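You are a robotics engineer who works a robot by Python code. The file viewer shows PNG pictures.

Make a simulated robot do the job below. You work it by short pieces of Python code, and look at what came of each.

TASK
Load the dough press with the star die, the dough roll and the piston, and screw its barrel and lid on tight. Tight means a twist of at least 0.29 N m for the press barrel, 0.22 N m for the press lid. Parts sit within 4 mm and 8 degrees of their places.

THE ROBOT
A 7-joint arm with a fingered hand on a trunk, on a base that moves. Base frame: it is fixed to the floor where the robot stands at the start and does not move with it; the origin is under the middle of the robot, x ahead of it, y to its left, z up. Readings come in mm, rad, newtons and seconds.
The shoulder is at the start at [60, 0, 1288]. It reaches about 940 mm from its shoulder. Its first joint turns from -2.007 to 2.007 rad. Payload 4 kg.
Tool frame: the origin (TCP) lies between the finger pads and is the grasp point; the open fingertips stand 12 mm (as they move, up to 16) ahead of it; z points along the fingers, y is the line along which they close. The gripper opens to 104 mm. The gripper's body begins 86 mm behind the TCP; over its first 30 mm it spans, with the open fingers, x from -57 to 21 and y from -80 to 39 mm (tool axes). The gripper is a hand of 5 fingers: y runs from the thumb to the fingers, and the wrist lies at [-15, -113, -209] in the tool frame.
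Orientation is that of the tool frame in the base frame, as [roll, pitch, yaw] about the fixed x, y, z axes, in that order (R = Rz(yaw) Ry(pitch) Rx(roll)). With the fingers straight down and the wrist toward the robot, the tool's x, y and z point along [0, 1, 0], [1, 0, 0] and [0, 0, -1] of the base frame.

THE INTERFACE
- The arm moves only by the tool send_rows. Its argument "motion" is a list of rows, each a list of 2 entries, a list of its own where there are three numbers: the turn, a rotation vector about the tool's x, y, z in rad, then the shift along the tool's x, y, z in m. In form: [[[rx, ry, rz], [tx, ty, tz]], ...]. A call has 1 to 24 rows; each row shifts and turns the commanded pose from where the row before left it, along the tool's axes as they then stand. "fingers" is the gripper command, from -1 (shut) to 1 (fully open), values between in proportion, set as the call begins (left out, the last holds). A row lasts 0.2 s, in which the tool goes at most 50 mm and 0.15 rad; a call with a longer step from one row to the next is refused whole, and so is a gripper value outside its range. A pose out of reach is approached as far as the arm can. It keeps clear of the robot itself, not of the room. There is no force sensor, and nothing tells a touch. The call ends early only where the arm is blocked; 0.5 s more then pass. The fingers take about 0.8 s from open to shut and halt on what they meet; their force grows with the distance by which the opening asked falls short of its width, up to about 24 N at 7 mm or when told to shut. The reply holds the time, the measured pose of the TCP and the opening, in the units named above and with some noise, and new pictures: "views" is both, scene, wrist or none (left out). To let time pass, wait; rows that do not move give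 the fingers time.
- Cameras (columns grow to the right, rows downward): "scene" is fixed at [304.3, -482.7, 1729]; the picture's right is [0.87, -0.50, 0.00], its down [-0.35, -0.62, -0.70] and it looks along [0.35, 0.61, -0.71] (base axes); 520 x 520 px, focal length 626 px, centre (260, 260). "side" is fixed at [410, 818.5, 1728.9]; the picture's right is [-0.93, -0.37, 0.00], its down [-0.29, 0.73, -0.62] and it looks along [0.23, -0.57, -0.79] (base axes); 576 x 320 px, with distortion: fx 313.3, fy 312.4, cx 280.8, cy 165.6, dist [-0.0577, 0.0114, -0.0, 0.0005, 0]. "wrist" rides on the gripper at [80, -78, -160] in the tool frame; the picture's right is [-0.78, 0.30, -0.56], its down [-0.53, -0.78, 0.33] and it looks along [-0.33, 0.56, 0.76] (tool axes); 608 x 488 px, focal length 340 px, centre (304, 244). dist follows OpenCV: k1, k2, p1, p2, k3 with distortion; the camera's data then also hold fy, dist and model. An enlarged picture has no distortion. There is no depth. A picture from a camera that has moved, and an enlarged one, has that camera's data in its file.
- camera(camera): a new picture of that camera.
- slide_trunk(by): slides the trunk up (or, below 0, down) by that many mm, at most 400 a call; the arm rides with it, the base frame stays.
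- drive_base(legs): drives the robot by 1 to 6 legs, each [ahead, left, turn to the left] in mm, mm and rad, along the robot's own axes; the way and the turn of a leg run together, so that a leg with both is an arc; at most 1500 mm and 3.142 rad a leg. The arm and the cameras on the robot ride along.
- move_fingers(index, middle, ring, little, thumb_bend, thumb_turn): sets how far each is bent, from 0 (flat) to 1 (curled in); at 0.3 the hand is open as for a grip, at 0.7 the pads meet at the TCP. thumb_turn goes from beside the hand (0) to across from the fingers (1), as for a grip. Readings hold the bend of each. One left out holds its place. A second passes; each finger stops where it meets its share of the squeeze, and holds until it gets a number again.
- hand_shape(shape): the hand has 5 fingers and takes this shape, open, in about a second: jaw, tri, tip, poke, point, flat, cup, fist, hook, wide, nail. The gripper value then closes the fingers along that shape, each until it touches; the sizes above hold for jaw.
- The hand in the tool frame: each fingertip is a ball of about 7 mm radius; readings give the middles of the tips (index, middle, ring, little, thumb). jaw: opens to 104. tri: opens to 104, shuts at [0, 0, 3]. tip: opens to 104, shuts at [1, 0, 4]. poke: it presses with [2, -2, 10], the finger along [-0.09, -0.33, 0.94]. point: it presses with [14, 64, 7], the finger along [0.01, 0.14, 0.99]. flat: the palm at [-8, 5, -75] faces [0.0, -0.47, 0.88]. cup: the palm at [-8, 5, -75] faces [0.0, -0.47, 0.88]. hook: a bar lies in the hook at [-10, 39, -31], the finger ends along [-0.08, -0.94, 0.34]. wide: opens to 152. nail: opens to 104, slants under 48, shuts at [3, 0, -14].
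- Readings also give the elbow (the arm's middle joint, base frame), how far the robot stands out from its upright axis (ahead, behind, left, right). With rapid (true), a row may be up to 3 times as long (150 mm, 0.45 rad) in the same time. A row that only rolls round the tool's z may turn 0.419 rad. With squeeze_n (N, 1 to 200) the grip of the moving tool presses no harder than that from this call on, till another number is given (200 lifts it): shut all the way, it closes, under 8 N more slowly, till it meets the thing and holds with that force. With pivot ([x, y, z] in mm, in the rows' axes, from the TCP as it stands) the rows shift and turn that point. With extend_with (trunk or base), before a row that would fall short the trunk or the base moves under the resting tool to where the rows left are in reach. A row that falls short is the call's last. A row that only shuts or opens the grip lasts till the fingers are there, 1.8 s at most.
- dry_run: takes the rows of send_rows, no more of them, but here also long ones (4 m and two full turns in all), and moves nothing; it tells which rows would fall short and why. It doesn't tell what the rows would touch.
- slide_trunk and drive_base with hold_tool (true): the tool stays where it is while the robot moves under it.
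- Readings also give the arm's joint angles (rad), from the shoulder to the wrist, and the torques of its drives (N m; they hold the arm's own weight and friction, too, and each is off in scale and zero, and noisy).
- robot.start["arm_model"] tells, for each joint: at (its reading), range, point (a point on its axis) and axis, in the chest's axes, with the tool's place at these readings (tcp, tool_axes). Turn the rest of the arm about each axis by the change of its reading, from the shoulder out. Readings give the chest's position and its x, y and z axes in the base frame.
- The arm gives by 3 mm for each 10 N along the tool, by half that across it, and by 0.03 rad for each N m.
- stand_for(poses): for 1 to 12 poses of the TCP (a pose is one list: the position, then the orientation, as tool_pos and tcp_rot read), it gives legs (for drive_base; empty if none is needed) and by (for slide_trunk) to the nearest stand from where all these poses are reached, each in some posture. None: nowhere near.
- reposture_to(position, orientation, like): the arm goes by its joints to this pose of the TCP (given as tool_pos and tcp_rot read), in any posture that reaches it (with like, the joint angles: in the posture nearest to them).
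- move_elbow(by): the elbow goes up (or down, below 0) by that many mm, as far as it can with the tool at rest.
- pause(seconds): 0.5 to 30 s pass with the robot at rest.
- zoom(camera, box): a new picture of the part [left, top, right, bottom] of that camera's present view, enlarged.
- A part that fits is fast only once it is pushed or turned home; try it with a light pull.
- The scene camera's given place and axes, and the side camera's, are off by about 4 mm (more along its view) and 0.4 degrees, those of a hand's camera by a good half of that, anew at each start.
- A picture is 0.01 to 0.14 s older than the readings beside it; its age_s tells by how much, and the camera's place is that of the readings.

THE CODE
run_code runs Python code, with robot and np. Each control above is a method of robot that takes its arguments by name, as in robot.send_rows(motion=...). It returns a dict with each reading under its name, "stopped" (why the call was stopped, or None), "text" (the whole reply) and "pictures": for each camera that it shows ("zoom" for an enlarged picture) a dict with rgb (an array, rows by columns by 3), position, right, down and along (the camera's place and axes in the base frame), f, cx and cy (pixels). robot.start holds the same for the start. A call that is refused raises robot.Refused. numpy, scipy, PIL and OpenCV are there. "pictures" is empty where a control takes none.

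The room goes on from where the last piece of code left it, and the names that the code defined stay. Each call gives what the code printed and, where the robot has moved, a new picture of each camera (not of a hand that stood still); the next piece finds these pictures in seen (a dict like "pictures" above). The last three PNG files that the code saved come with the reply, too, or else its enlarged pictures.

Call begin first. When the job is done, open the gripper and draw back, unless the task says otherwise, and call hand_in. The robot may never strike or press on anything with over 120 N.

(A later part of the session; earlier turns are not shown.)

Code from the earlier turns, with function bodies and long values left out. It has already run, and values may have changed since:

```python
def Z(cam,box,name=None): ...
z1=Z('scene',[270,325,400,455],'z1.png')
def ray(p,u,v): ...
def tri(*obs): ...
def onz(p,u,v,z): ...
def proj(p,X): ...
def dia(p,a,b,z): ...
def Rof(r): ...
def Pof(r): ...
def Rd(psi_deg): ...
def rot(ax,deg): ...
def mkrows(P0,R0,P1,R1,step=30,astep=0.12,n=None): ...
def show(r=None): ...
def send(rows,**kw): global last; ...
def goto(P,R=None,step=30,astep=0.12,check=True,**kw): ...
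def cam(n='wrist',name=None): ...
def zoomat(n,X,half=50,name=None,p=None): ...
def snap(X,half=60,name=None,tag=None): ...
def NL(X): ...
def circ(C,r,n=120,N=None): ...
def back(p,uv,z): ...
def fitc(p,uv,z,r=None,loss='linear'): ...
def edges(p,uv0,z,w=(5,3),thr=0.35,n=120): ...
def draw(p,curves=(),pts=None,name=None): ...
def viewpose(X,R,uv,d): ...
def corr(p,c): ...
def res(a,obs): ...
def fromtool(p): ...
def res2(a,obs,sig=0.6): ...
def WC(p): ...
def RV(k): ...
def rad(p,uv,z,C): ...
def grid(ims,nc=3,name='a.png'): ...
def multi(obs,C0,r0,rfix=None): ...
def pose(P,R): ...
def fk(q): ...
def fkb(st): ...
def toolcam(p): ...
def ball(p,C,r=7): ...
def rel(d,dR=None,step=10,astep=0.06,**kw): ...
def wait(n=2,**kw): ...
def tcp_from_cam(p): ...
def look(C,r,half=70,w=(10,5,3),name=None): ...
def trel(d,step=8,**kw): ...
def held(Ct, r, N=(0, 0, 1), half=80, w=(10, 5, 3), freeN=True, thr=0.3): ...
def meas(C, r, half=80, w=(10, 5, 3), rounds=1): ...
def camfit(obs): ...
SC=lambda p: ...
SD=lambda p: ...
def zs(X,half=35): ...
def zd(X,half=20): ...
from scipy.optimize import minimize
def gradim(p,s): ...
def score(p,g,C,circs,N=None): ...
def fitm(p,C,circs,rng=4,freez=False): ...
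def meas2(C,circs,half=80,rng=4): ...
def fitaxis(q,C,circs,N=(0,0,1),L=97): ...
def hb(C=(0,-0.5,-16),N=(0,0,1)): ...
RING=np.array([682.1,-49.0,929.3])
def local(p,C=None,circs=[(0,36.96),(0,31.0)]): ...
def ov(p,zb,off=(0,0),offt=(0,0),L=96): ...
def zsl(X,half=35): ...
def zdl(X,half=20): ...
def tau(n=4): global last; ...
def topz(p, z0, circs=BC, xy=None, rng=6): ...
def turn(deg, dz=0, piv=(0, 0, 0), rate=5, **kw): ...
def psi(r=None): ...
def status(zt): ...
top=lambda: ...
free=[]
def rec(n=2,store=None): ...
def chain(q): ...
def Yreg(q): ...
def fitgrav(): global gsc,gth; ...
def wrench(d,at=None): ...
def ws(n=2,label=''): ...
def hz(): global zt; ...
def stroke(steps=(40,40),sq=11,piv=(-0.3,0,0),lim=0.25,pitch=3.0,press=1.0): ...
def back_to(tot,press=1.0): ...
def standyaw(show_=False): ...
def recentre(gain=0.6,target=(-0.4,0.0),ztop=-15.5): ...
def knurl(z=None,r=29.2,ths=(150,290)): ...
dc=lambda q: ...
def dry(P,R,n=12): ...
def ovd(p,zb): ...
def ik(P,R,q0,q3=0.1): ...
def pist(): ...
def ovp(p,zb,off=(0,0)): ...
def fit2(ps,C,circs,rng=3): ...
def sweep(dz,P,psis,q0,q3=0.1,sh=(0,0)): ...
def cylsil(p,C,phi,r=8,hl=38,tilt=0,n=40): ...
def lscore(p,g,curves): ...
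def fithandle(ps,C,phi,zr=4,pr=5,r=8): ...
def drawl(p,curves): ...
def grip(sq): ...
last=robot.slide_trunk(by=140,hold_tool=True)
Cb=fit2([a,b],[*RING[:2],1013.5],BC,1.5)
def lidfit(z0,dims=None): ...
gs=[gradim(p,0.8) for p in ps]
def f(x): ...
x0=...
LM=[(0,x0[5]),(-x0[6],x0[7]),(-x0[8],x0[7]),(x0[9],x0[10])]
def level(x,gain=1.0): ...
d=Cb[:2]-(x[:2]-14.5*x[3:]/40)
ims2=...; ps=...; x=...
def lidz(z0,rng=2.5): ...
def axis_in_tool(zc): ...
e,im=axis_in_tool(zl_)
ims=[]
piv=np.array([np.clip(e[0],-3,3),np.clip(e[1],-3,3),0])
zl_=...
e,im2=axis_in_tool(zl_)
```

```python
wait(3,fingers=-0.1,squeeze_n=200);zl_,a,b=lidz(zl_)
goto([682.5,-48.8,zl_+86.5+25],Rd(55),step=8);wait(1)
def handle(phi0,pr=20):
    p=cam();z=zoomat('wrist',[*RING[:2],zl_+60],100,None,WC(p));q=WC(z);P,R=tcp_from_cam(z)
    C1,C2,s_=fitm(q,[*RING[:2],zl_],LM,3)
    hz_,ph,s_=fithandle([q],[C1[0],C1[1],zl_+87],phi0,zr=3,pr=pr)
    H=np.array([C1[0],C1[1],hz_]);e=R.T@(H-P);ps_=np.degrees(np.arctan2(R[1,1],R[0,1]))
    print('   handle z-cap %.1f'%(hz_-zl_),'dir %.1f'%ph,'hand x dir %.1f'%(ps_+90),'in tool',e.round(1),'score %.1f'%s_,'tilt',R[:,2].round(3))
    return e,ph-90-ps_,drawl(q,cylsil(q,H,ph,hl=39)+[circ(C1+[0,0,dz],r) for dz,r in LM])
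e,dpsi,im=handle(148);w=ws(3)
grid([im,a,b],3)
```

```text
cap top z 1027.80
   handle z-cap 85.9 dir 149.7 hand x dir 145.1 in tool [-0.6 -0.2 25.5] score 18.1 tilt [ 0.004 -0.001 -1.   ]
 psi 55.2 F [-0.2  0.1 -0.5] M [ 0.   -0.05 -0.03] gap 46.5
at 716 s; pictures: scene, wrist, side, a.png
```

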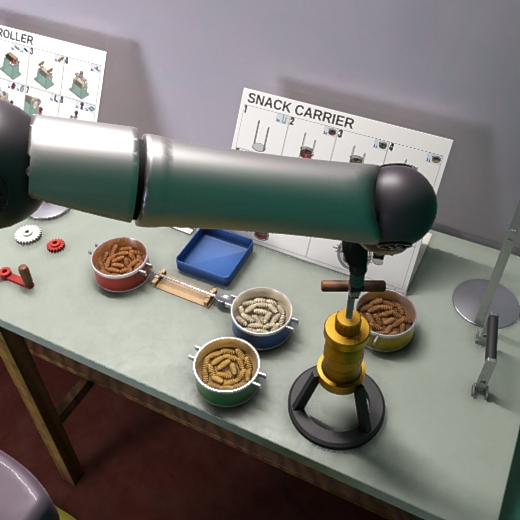

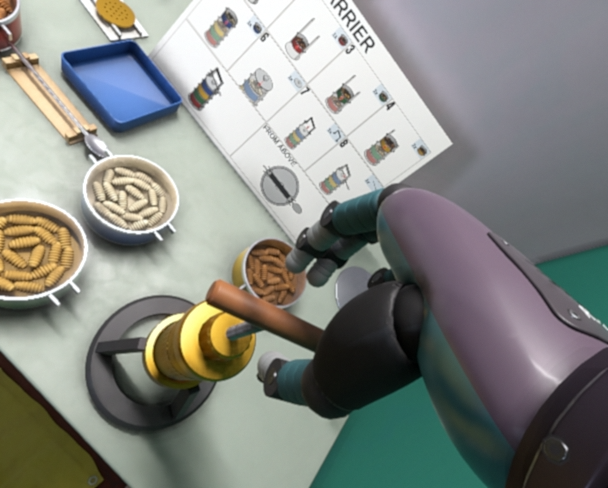

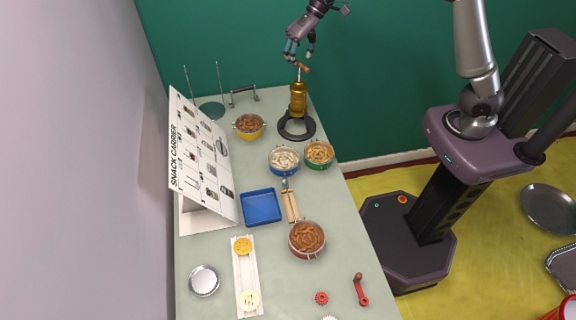

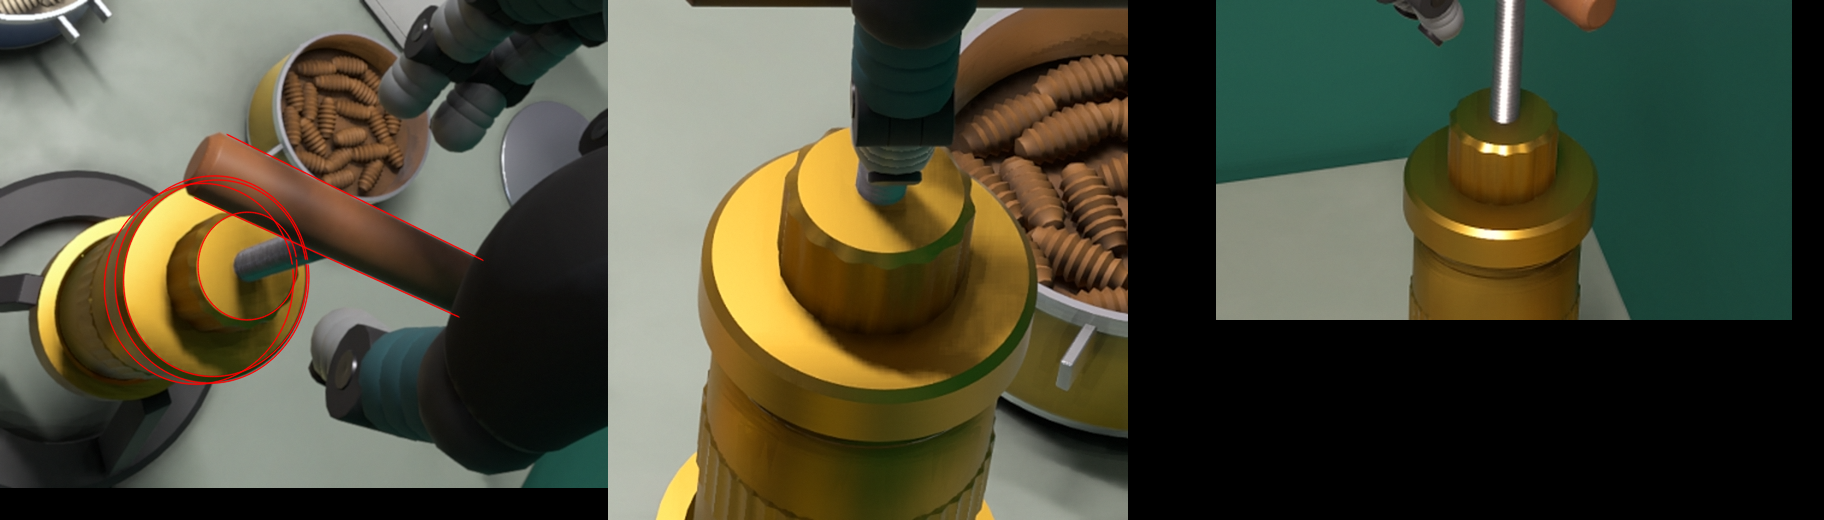

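```python
def regrip(e,dpsi,sq=12):
    turn(-dpsi,piv=(e[0],e[1],0));wait(1,fingers=-0.35);trel([e[0],e[1]+0.8,e[2]-4.0],step=8);wait(1);grip(sq)
def lidstroke(total,step=30,lim=0.25):
    global zl_
    done=0
    while done<total-1e-6:
        s_=min(step,total-done);turn(s_,3*s_/360,piv=(0,-0.8,0));done+=s_;w=ws(2)
        if w[5]<-lim or last['stopped'] or np.linalg.norm(w[:3])>10: break
    zl_,a,b=lidz(zl_-3*done/360,1.5);return done,w,a
regrip(e,dpsi);w=ws(2)
done,w,a=lidstroke(128,32)
print(last['fingertips'],last['joint angles']);e,dpsi,im=handle(psi()+90);standyaw()
grid([im,a],2)
```

```text
gap 11.5 [[8.9, 12.5, 4.6], [-8.0, 12.6, 3.8], [0.0, -13.5, 2.2]]
 psi 59.8 F [-1.1 -2.3  0.4] M [-0.02  0.05  0.06] gap 11.5
 psi 27.7 F [ 1.3 -1.9  1.8] M [0.   0.08 0.  ] gap 10.8
 psi -4.1 F [ 1.2 -1.2  2.1] M [ 0.01  0.05 -0.02] gap 10.9
 psi -36.0 F [ 2.  -2.2  1.7] M [ 0.01 -0.05 -0.04] gap 11.0
 psi -68.1 F [ 1.4 -2.7  2.2] M [ 0.12  0.21 -0.09] gap 10.3
   cap top z 1026.78
[[8.7, 10.5, 4.3], [-8.3, 11.6, 3.3], [-24.6, -4.2, -65.5], [-36.7, -4.8, -69.9], [0.1, -14.1, 3.1]] [-0.305, 0.988, -1.398, 1.384, 0.468, 1.094, 0.916]
   handle z-cap 84.5 dir 26.7 hand x dir 21.9 in tool [ 0.5 -1.8  4.6] score 13.1 tilt [ 0.003 -0.001 -1.   ]
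   stand yaw -0.25
at 736 s; pictures: scene, wrist, side, a.png
```

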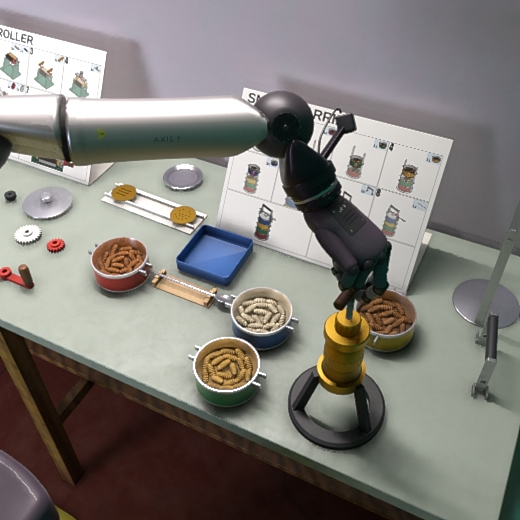

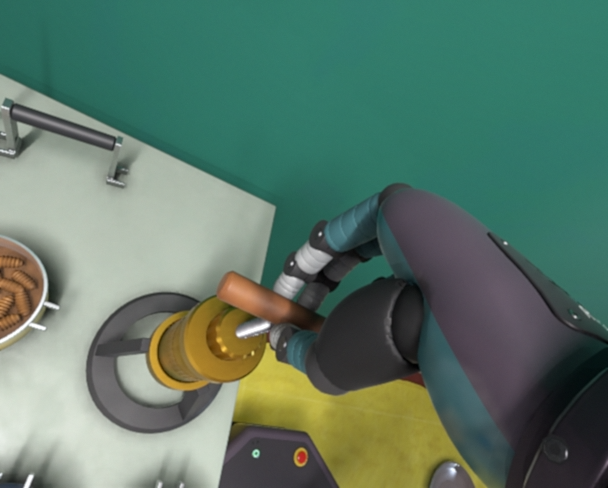

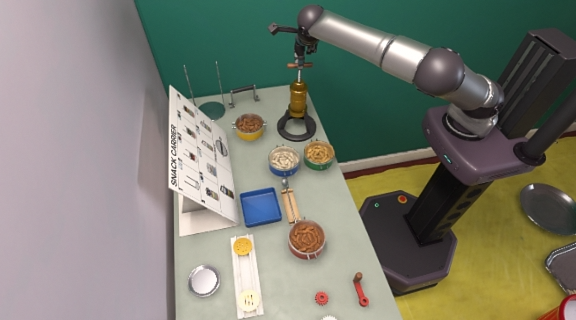

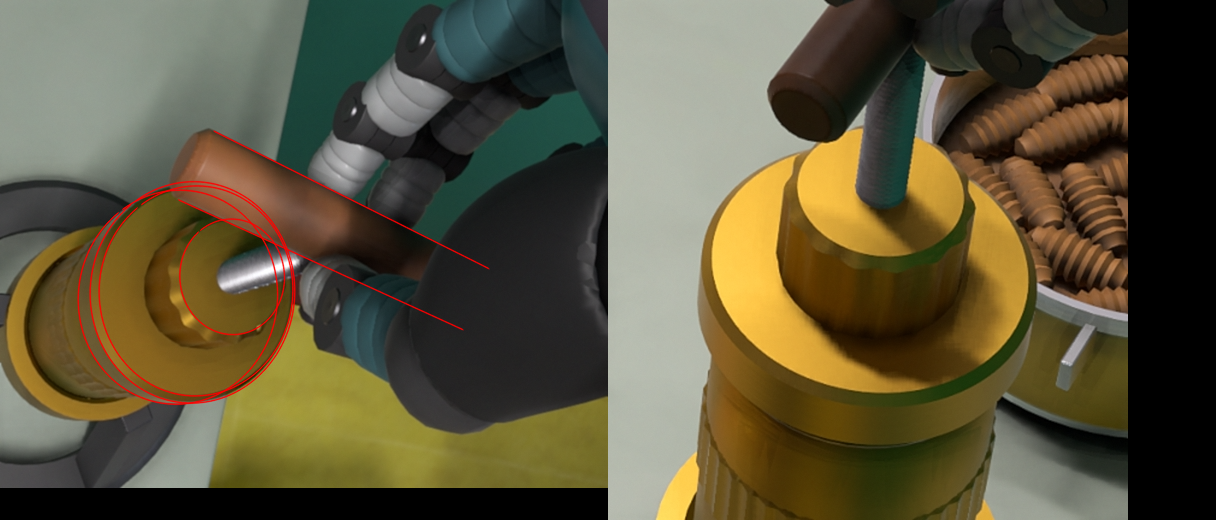

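```python
def nextstroke(step=30,total=180):
    global e,dpsi,im,a
    wait(2,fingers=-0.1,squeeze_n=200);rel([0,0,24],step=12)
    target=min(psi()+dpsi+180,114);turn(-(target-psi()),rate=8);wait(1)
    R=Rof(last)
    if np.linalg.norm(R[:2,2])>0.012: goto(Pof(last),Rd(psi()));wait(1)
    e,dpsi,im=handle(psi()+90,12);assert np.abs(e[:2]).max()<5 and 22<e[2]<33 and abs(dpsi)<10
    regrip(e,min(dpsi,115-psi()))
    z0=zl_;done,w,a=lidstroke(min(total,psi()+68),step)
    e,dpsi,im=handle(psi()+90,15);print('   turned',round(done),'sank %.2f'%(z0-zl_),last['joint angles'],NL(np.array(last['elbow'])).round(0))
    return done,w,z0-zl_
for k in range(3):
    done,w,dz=nextstroke()
    if w[5]<-0.25 or dz<1.2 or abs(dpsi)>10 or last['stopped']: break
standyaw();grid([im,a],2)
```

```text
handle z-cap 85.2 dir 205.9 hand x dir 203.8 in tool [-1.1  2.  27.6] score 18.1 tilt [-0.     0.001 -1.   ]
gap 10.6 [[8.9, 11.4, 4.0], [-7.6, 13.1, 3.7], [0.3, -14.1, 2.7]]
 psi 85.3 F [ 0.9 -1.9  0.9] M [-0.    0.09 -0.01] gap 9.6
 psi 55.1 F [-1.4 -0.6  0.5] M [0.06 0.25 0.08] gap 9.3
 psi 25.0 F [-3.   0.4 -1.3] M [-0.01  0.01 -0.06] gap 9.4
 psi -4.9 F [-0.8  2.5  1.6] M [-0.01  0.02 -0.05] gap 9.5
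 psi -34.9 F [-1.3  3.6  1.6] M [-0.06 -0.03 -0.11] gap 9.3
 psi -64.8 F [ 0.   4.4 -0.3] M [-0.01  0.12 -0.09] gap 9.3
   cap top z 1025.28
   handle z-cap 85.5 dir 31.7 hand x dir 25.1 in tool [-0.2 -0.5  7. ] score 13.2 tilt [ 0.    -0.007 -1.   ]
   turned 180 sank 1.50 [-0.323, 1.002, -1.429, 1.405, 0.518, 1.07, 0.836] [ 361.  -10. 1334.]
   handle z-cap 84.5 dir 211.9 hand x dir 204.1 in tool [ 1.3  1.5 30. ] score 18.2 tilt [ 0.006  0.009 -1.   ]
gap 10.8 [[9.4, 10.6, 4.1], [-9.0, 12.0, 3.8], [0.2, -15.5, 2.9]]
 psi 84.9 F [ 1.5 -1.7  3.5] M [-0.02 -0.02 -0.06] gap 11.5
 psi 55.1 F [-1.3 -1.2  3.8] M [0.08 0.17 0.05] gap 10.5
 psi 24.8 F [-2.7  0.2  4.2] M [-0.11 -0.04 -0.11] gap 11.2
 psi -4.8 F [-2.6  0.7  4.3] M [-0.07  0.12 -0.09] gap 11.0
 psi -35.1 F [-2.8  1.2  4.2] M [-0.03 -0.04 -0.03] gap 10.9
 psi -65.1 F [-5.   2.8  2.2] M [ 0.    0.01 -0.05] gap 10.2
   cap top z 1023.78
   handle z-cap 84.8 dir 30.1 hand x dir 24.7 in tool [-1.  -0.8  5.1] score 13.0 tilt [-0.003 -0.005 -1.   ]
   turned 180 sank 1.50 [-0.321, 1.03, -1.457, 1.403, 0.56, 1.086, 0.819] [ 359.  -13. 1326.]
   handle z-cap 85.5 dir 210.2 hand x dir 204.3 in tool [-0.5 -0.2 29.6] score 18.3 tilt [ 0.01   0.003 -1.   ]
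gap 10.9 [[9.5, 10.5, 3.4], [-9.3, 13.5, 3.7], [-0.1, -13.8, 3.2]]
 psi 84.7 F [ 1.  -2.4 -1.5] M [-0.    0.04 -0.01] gap 10.5
 psi 55.0 F [ 0.2 -2.5 -1.1] M [0.06 0.15 0.06] gap 11.6
 psi 25.0 F [ 0.9 -2.  -1.4] M [0.06 0.15 0.03] gap 10.9
 psi -4.9 F [ 0.5 -1.7  0.8] M [-0.05 -0.05 -0.05] gap 10.9
 psi -34.9 F [-2.2  0.8  0.5] M [ 0.   -0.12  0.02] gap 11.0
 psi -65.0 F [ 0.8 -0.4 -1.2] M [ 0.08 -0.1   0.05] gap 9.8
   cap top z 1022.28
   handle z-cap 85.0 dir 33.0 hand x dir 25.1 in tool [-0.2 -1.6  5.9] score 13.2 tilt [-0.006 -0.007 -1.   ]
   turned 180 sank 1.50 [-0.321, 1.052, -1.484, 1.4, 0.595, 1.098, 0.791] [ 366.   -7. 1319.]
   stand yaw -0.50
at 831 s; pictures: scene, wrist, side, a.png
```

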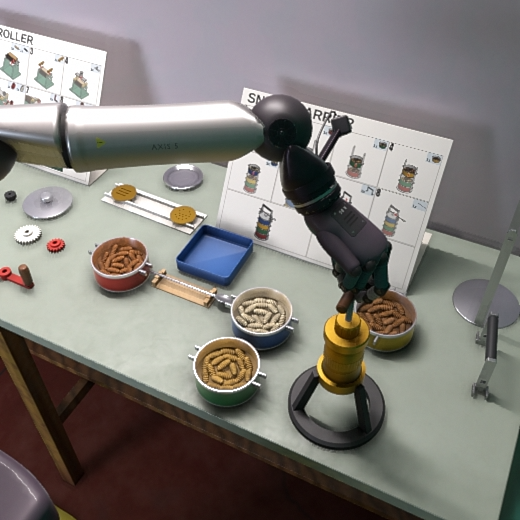

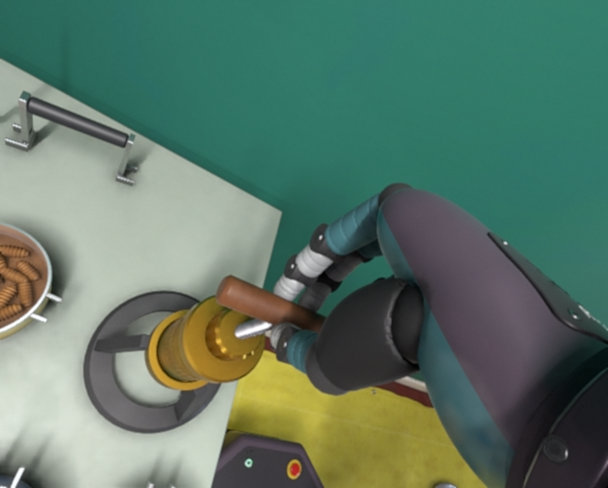

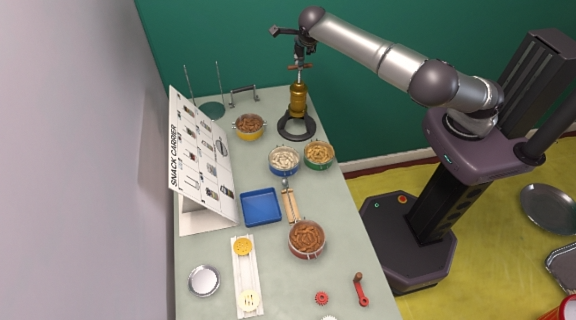

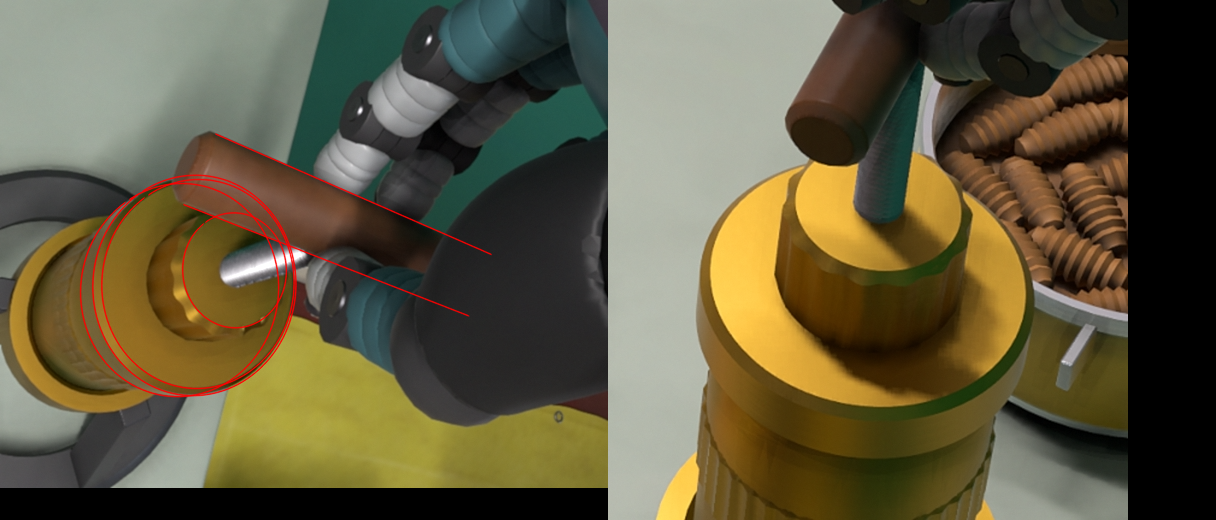

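```python
def lidstroke(total,step=30,lim=0.2):
    global zl_,lag
    done=0;z0=zl_;lag=0
    while done<total-1e-6:
        s_=min(step,total-done);turn(s_,3*s_/360,piv=(0,-0.8,0));done+=s_;w=ws(1)
        zl_=z0-3*done/360;_,lag,_=handle(psi()+90+6,20)
        if lag>12.5 or last['stopped'] or np.linalg.norm(w[:3])>10: break
    zl_,a,b=lidz(z0-3*done/360,1.5);return done,w,a
for k in range(4):
    done,w,dz=nextstroke(step=20)
    if lag>12.5 or dz<1.2 or last['stopped']: break
standyaw();grid([im,a],2)
```

```text
handle z-cap 85.1 dir 213.0 hand x dir 203.5 in tool [ 0.   1.2 31.2] score 18.6 tilt [ 0.008  0.005 -1.   ]
gap 11.9 [[8.5, 9.9, 3.7], [-8.2, 13.4, 3.6], [0.6, -15.2, 3.3]]
 psi 95.6 F [ 0.5 -1.8 -1.5] M [0.04 0.11 0.01] gap 11.2
   handle z-cap 85.4 dir 193.5 hand x dir 185.4 in tool [-0.1 -1.5  2.6] score 13.1 tilt [ 0.004  0.001 -1.   ]
 psi 75.2 F [ 0.7  0.9 -0.8] M [0.04 0.31 0.16] gap 10.5
   handle z-cap 86.2 dir 173.6 hand x dir 165.3 in tool [-0.5 -1.5  3.1] score 12.9 tilt [ 0.009  0.002 -1.   ]
 psi 55.3 F [-0.2  2.3 -1. ] M [-0.09  0.1   0.01] gap 10.9
   handle z-cap 85.3 dir 154.2 hand x dir 145.4 in tool [-0.3 -2.1  2.2] score 12.4 tilt [ 0.012 -0.006 -1.   ]
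 psi 35.3 F [-2.6  0.6 -0.5] M [-0.01 -0.01 -0.07] gap 10.7
   handle z-cap 85.5 dir 134.3 hand x dir 125.2 in tool [-0.6 -1.5  2.9] score 13.2 tilt [ 0.008 -0.006 -1.   ]
 psi 15.3 F [3.2 1.3 1.8] M [0.05 0.62 0.09] gap 10.5
   handle z-cap 85.1 dir 112.5 hand x dir 105.3 in tool [-0.5 -1.7  3.6] score 13.0 tilt [ 0.003 -0.005 -1.   ]
 psi -4.8 F [0.1 2.9 1.7] M [-0.09  0.26 -0.11] gap 10.4
   handle z-cap 85.8 dir 91.3 hand x dir 85.2 in tool [-0.7 -1.3  3.6] score 12.9 tilt [ 0.004 -0.006 -1.   ]
 psi -24.8 F [-0.1  2.4  2.1] M [-0.    0.03 -0.08] gap 10.6
   handle z-cap 86.1 dir 73.3 hand x dir 65.1 in tool [-1.4 -1.1  3.5] score 12.7 tilt [-0.003 -0.006 -1.   ]
 psi -44.8 F [-0.9  4.2  2.6] M [-0.06 -0.08 -0.04] gap 11.1
   handle z-cap 85.4 dir 52.9 hand x dir 45.2 in tool [-0.9 -0.5  4.3] score 13.3 tilt [ 0.    -0.006 -1.   ]
 psi -64.7 F [-0.   4.1  2.4] M [ 0.02 -0.01 -0.04] gap 11.1
   handle z-cap 84.7 dir 32.2 hand x dir 25.2 in tool [-0.4 -0.5  3.9] score 13.0 tilt [ 0.001 -0.007 -1.   ]
   cap top z 1020.78
   handle z-cap 84.7 dir 32.2 hand x dir 25.2 in tool [-0.4 -0.5  3.9] score 13.0 tilt [ 0.001 -0.007 -1.   ]
   turned 180 sank 1.50 [-0.332, 1.079, -1.508, 1.415, 0.637, 1.094, 0.773] [ 369.   -6. 1314.]
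   handle z-cap 85.4 dir 212.3 hand x dir 203.7 in tool [-0.6  1.  28.2] score 18.5 tilt [ 0.006 -0.001 -1.   ]
gap 11.4 [[9.3, 10.9, 4.2], [-9.5, 13.1, 4.2], [0.0, -13.8, 3.2]]
 psi 95.2 F [ 0.1 -0.9  0.9] M [0.09 0.45 0.22] gap 11.7
   handle z-cap 86.1 dir 194.8 hand x dir 185.1 in tool [ 0.  -1.3  5. ] score 13.4 tilt [ 0.004 -0.    -1.   ]
 psi 75.0 F [-3.2 -0.   0.2] M [ 0.02 -0.14 -0.13] gap 11.9
   handle z-cap 85.4 dir 173.5 hand x dir 165.0 in tool [ 0.3 -1.6  4.4] score 13.2 tilt [ 0.002 -0.003 -1.   ]
 psi 55.3 F [-2.2  0.7  1. ] M [-0.03  0.06 -0.02] gap 11.9
   handle z-cap 85.3 dir 153.3 hand x dir 145.3 in tool [ 0.5 -1.5  4.7] score 13.1 tilt [-0.004 -0.002 -1.   ]
 psi 35.0 F [-0.2  2.4  1.7] M [-0.03  0.23  0.  ] gap 11.2
   handle z-cap 86.0 dir 131.2 hand x dir 125.0 in tool [ 0.2 -1.4  4.9] score 13.2 tilt [-0.001 -0.001 -1.   ]
 psi 15.0 F [0.7 4.  1.1] M [-0.06  0.02 -0.08] gap 11.1
   handle z-cap 86.0 dir 113.0 hand x dir 104.8 in tool [-0.4 -1.4  5.6] score 13.4 tilt [ 0.004  0.003 -1.   ]
 psi -4.7 F [0.4 2.5 1.7] M [ 0.02  0.33 -0.06] gap 11.0
   handle z-cap 85.5 dir 93.1 hand x dir 85.2 in tool [ 0.  -1.4  5.4] score 13.4 tilt [ 0.009  0.001 -1.   ]
 psi -25.0 F [0.9 5.1 1.4] M [-0.07  0.17 -0.16] gap 10.9
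   handle z-cap 86.2 dir 73.6 hand x dir 65.0 in tool [-0.3 -1.1  5.9] score 13.0 tilt [ 0.006 -0.005 -1.   ]
 psi -44.9 F [ 3.   3.5 -0.4] M [-0.01  0.1  -0.07] gap 11.0
   handle z-cap 85.4 dir 53.2 hand x dir 45.3 in tool [-0.4 -1.5  5.2] score 13.1 tilt [ 0.004 -0.005 -1.   ]
 psi -64.7 F [-1.   3.4 -0.3] M [ 0.04 -0.12 -0.1 ] gap 10.9
   handle z-cap 86.1 dir 40.3 hand x dir 25.3 in tool [-1.1 -0.8  6.2] score 13.9 tilt [ 0.005 -0.009 -1.   ]
   cap top z 1019.33
   handle z-cap 86.1 dir 40.3 hand x dir 25.3 in tool [-1.1 -0.8  6.2] score 13.9 tilt [ 0.005 -0.009 -1.   ]
   turned 180 sank 1.45 [-0.335, 1.087, -1.518, 1.419, 0.648, 1.091, 0.766] [ 371.   -7. 1309.]
   stand yaw -0.75
at 895 s; pictures: scene, wrist, side, a.png
```

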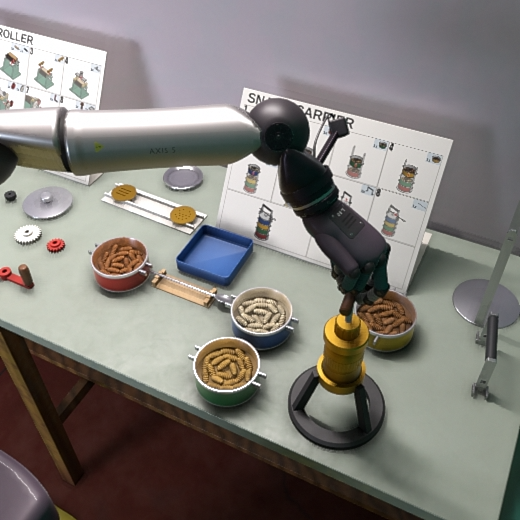

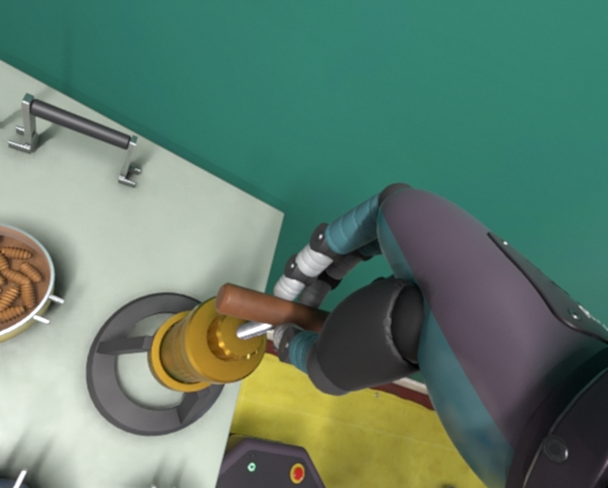

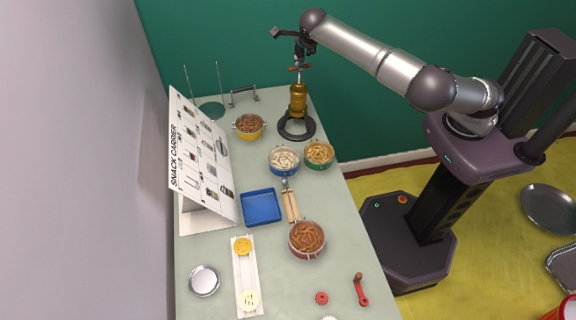

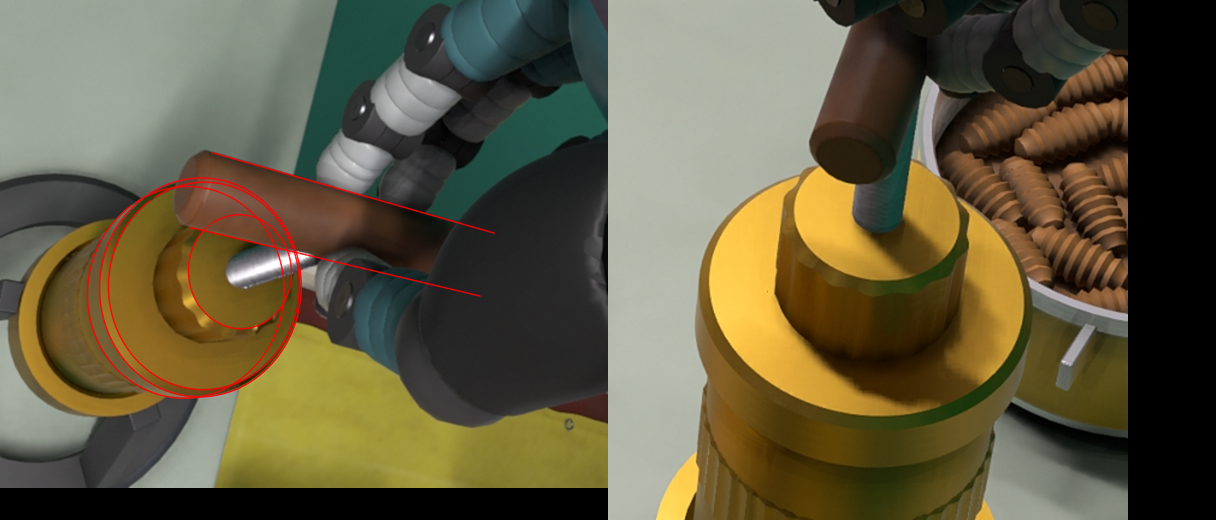

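```python
wait(2,fingers=-0.1,squeeze_n=200);rel([0,0,26],step=12)
turn(-(psi()*-1+45),rate=8);wait(2,fingers=1.0)
goto([682.4,-48.6,zl_+85.5+28],Rd(42));wait(1);show()
n0=len(free)
for a_ in (0,12,12,-12,-12):
    if a_: turn(a_)
    d=rec(5,free);print('%.0f'%d['psi'],wrench(d)[0].round(2))
fitgrav()
for d in free[n0:]: print('%.0f'%d['psi'],*wrench(d))
e,dpsi,im=handle(40,12);print(last['fingertips'])
grid([im,zsl([*RING[:2],1100],45),zdl([*RING[:2],1110],25)],3)
```

```text
t 909.2 pos [682.7, -49.2, 1132.6] psi 42.3 z [-0.006  0.001 -1.   ] gap 96.8 stop None 
   q [0.363, 0.553, -0.646, 1.428, 1.007, 1.093, -1.422] tau [-0.42, -16.28, -2.43, -6.58, 0.71, -0.12, 0.01]
42 [ 0.24 -0.04 -0.39  0.04  0.04  0.02]
30 [ 0.43  0.02 -0.19  0.01  0.1   0.03]
18 [-0.15  0.12 -0.41 -0.02 -0.05 -0.03]
30 [ 0.09 -0.04 -0.26  0.01  0.01  0.  ]
42 [ 0.37  0.   -0.27  0.01  0.08  0.02]
scale [1.    1.    1.006 0.989 0.979 1.025 1.   ] rms free [0.056 0.087 0.062 0.059 0.011 0.021 0.008] views [0.25  0.475 0.207 0.191 0.057 0.063 0.037]
hand moment [ 0.474  0.013 -0.447]
42 [ 0.036 -0.018 -0.105  0.015  0.006 -0.002] 0.07814889604045104
30 [ 0.198  0.041  0.105 -0.01   0.062  0.011] 0.07513976545640744
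18 [-0.413  0.132 -0.1   -0.031 -0.091 -0.037] 0.07176374410802394
30 [-0.143 -0.023  0.041 -0.004 -0.021 -0.012] 0.07504782770293394
42 [ 0.167  0.022  0.02  -0.013  0.044 -0.002] 0.07869482091911113
   handle z-cap 85.5 dir 40.1 hand x dir 132.2 in tool [-0.  -0.2 28.4] score 18.1 tilt [-0.001  0.007 -1.   ]
[[9.2, 57.8, 2.6], [-7.9, 59.0, 3.5], [-25.4, -7.5, -54.7], [-37.0, -8.8, -62.9], [0.2, -59.9, 0.9]]
at 941 s; pictures: scene, wrist, side, a.png
```

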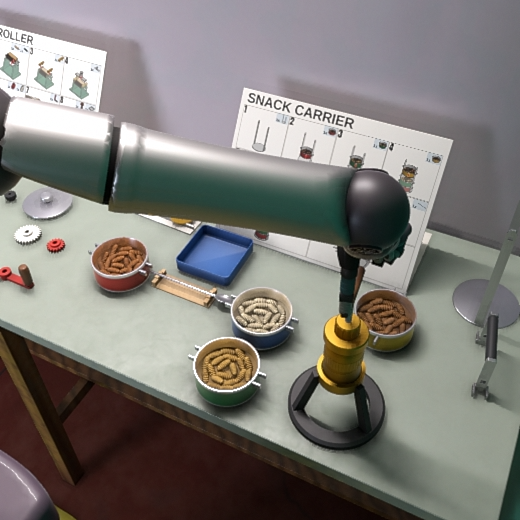

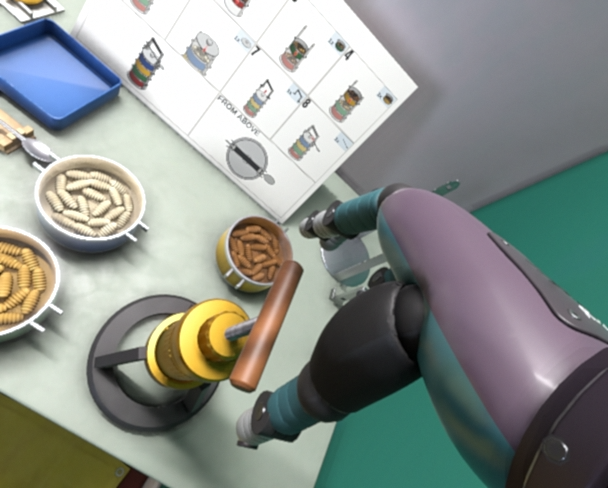

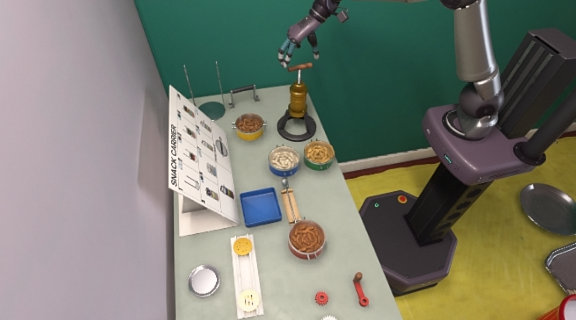

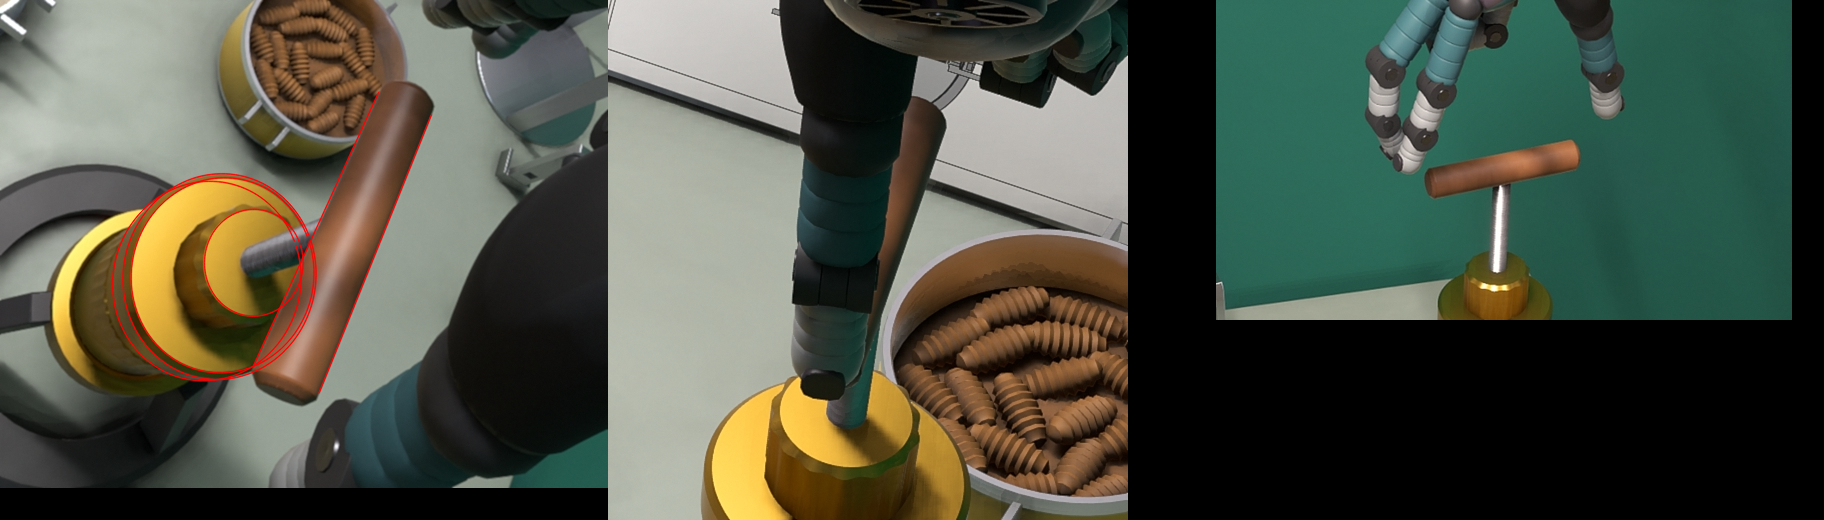

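```python
trel([0,-0.6,25.2],step=7);wait(1);w=ws(3,'open');e,_,im0=handle(40,6)
grip(7);grip(18);w=ws(3,'grip');e,_,im1=handle(40,6)
ims=[im0,im1];ph=40.1
for i in range(5):
    turn(3,0,piv=(0,0,0));w=ws(6,'turn');e,dp,im=handle(ph-2,8);ph=dp+90+psi();print('   ',[last['fingertips'][i] for i in (0,1,4)])
    if w[5]<-0.42 or ph-psi()>7 or np.linalg.norm(w[:3])>9: break
standyaw();grid(ims+[im,zdl([*RING[:2],1110],20)],2)
```

```text
open psi 42.3 F [0.  0.  0.1] M [-0.    0.01 -0.01] gap 96.8
   handle z-cap 86.2 dir 39.9 hand x dir 132.2 in tool [-0.3  0.6  3.1] score 18.0 tilt [-0.002  0.007 -1.   ]
gap 82.8 [[8.5, 52.6, 4.8], [-8.2, 48.8, 3.2], [1.0, -45.8, 2.5]]
gap 81.2 [[9.2, 49.2, 5.6], [-9.3, 47.5, 3.4], [0.9, -44.7, 2.5]]
grip psi 42.2 F [ 4.   2.2 -0.7] M [-0.01  0.16  0.04] gap 80.1
   handle z-cap 86.2 dir 40.0 hand x dir 132.2 in tool [0.3 2.1 2.8] score 17.7 tilt [-0.004  0.004 -1.   ]
turn psi 39.4 F [ 3.8  2.8 -0.5] M [ 0.06  0.16 -0.11] gap 78.7
   handle z-cap 86.2 dir 37.6 hand x dir 129.2 in tool [0.1 2.7 3.1] score 18.4 tilt [-0.006 -0.002 -1.   ]
    [[7.9, 48.9, 5.1], [-9.3, 47.5, 3.4], [1.1, -45.1, 3.2]]
turn psi 36.5 F [3.6 2.6 0.8] M [-0.   -0.21 -0.26] gap 78.7
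   handle z-cap 85.7 dir 35.2 hand x dir 126.3 in tool [0.3 2.2 2.6] score 18.3 tilt [-0.005  0.003 -1.   ]
    [[7.9, 48.9, 5.1], [-9.3, 47.5, 3.4], [-0.5, -44.4, 2.8]]
turn psi 33.3 F [4.1 5.3 0.3] M [-0.01 -0.02 -0.16] gap 72.1
   handle z-cap 85.1 dir 35.2 hand x dir 123.3 in tool [2.6 3.3 2.2] score 17.8 tilt [ 0.003  0.    -1.   ]
    [[7.2, 52.1, 5.6], [-8.4, 39.0, 3.7], [-0.6, -43.4, 2.7]]
turn psi 30.7 F [6.4 4.3 1.1] M [-0.04  0.1  -0.23] gap 72.3
   handle z-cap 85.9 dir 33.5 hand x dir 120.7 in tool [3.2 3.1 2.2] score 18.0 tilt [-0.001  0.    -1.   ]
    [[7.8, 51.1, 5.3], [-8.8, 38.2, 3.9], [-0.2, -44.0, 2.8]]
turn psi 27.4 F [ 6.   3.5 -0.1] M [-0.13 -0.13 -0.4 ] gap 73.9
   handle z-cap 86.2 dir 30.3 hand x dir 117.6 in tool [3.3 2.5 3.4] score 18.2 tilt [ 0.004  0.003 -1.   ]
    [[8.7, 51.8, 4.8], [-9.1, 38.0, 4.1], [0.6, -43.8, 3.3]]
   stand yaw -4.00
at 974 s; pictures: scene, wrist, side, a.png
```

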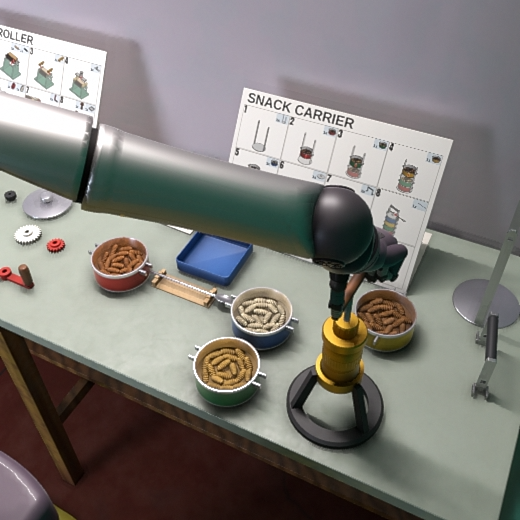

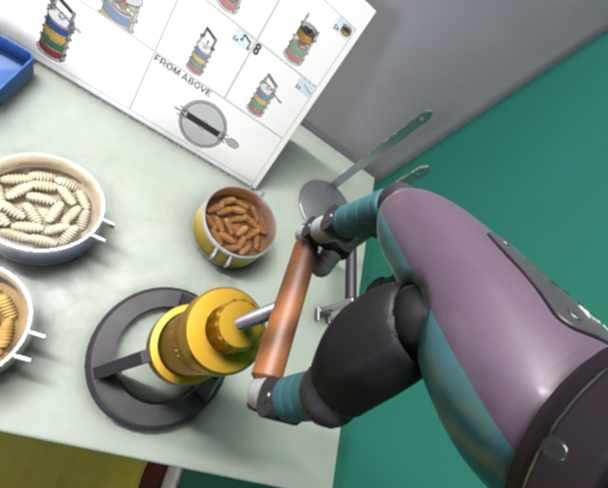

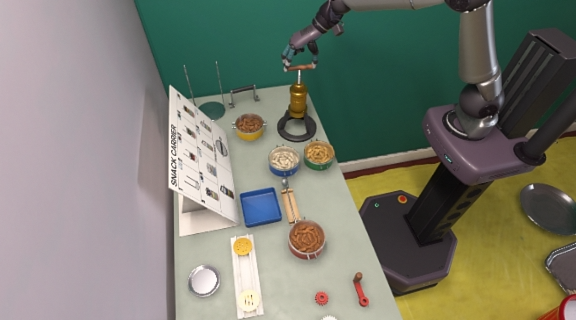

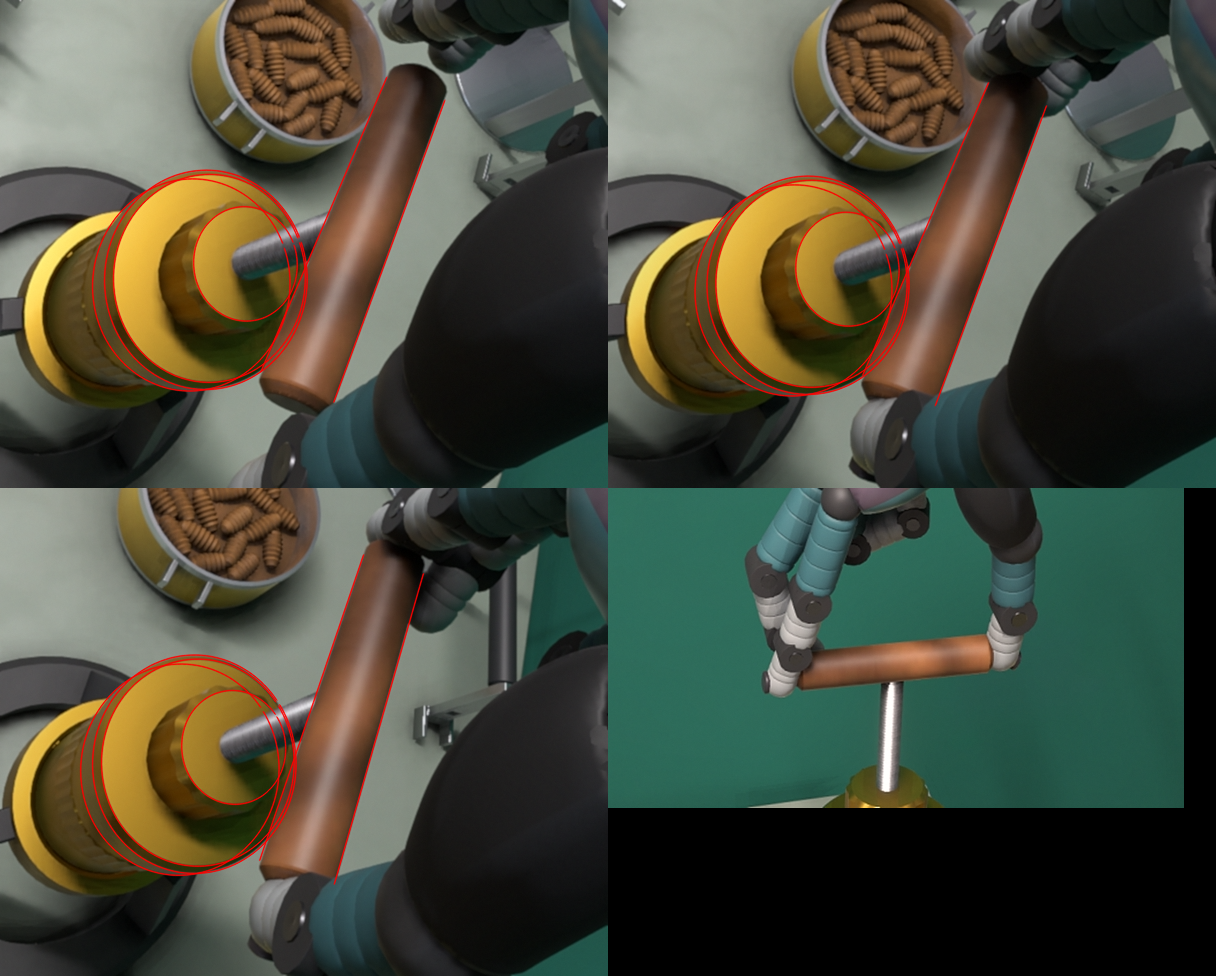

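```python
im0=SC(Z('scene',[270,325,400,455]))
p0=psi();wait(3,fingers=1.0,squeeze_n=200);w=ws(3,'open');print('spring back',p0-psi())
rel([0,0,28],step=10);wait(1)
standyaw();im1=SC(Z('scene',[270,325,400,455]))
a=zsl([*RING[:2],1028],36);b=zdl([*RING[:2],1033],15);print('cap',fit2([a,b],[682.36,-48.26,1019.3],LM,6))
a2=zsl(RING,28);b2=zdl(RING,12);print('ring',fit2([a2,b2],RING,[(0,36.96),(0,31)],5))
e,dp,im=handle(30,8)
grid([z1,im0,im1,im,a2,b2],3)
```

```text
open psi 27.0 F [ 0.  -0.2 -0. ] M [ 0.04 -0.01  0.03] gap 99.2
spring back 0.40110441313931133
   stand yaw -4.00
cap [ 680.842  -46.01  1019.315]
ring [680.601 -46.668 929.414]
   handle z-cap 85.4 dir 30.1 hand x dir 117.0 in tool [ 2.9 -0.9 31.4] score 18.8 tilt [ 0.001  0.001 -1.   ]
at 978 s; pictures: scene, wrist, side, a.png
```

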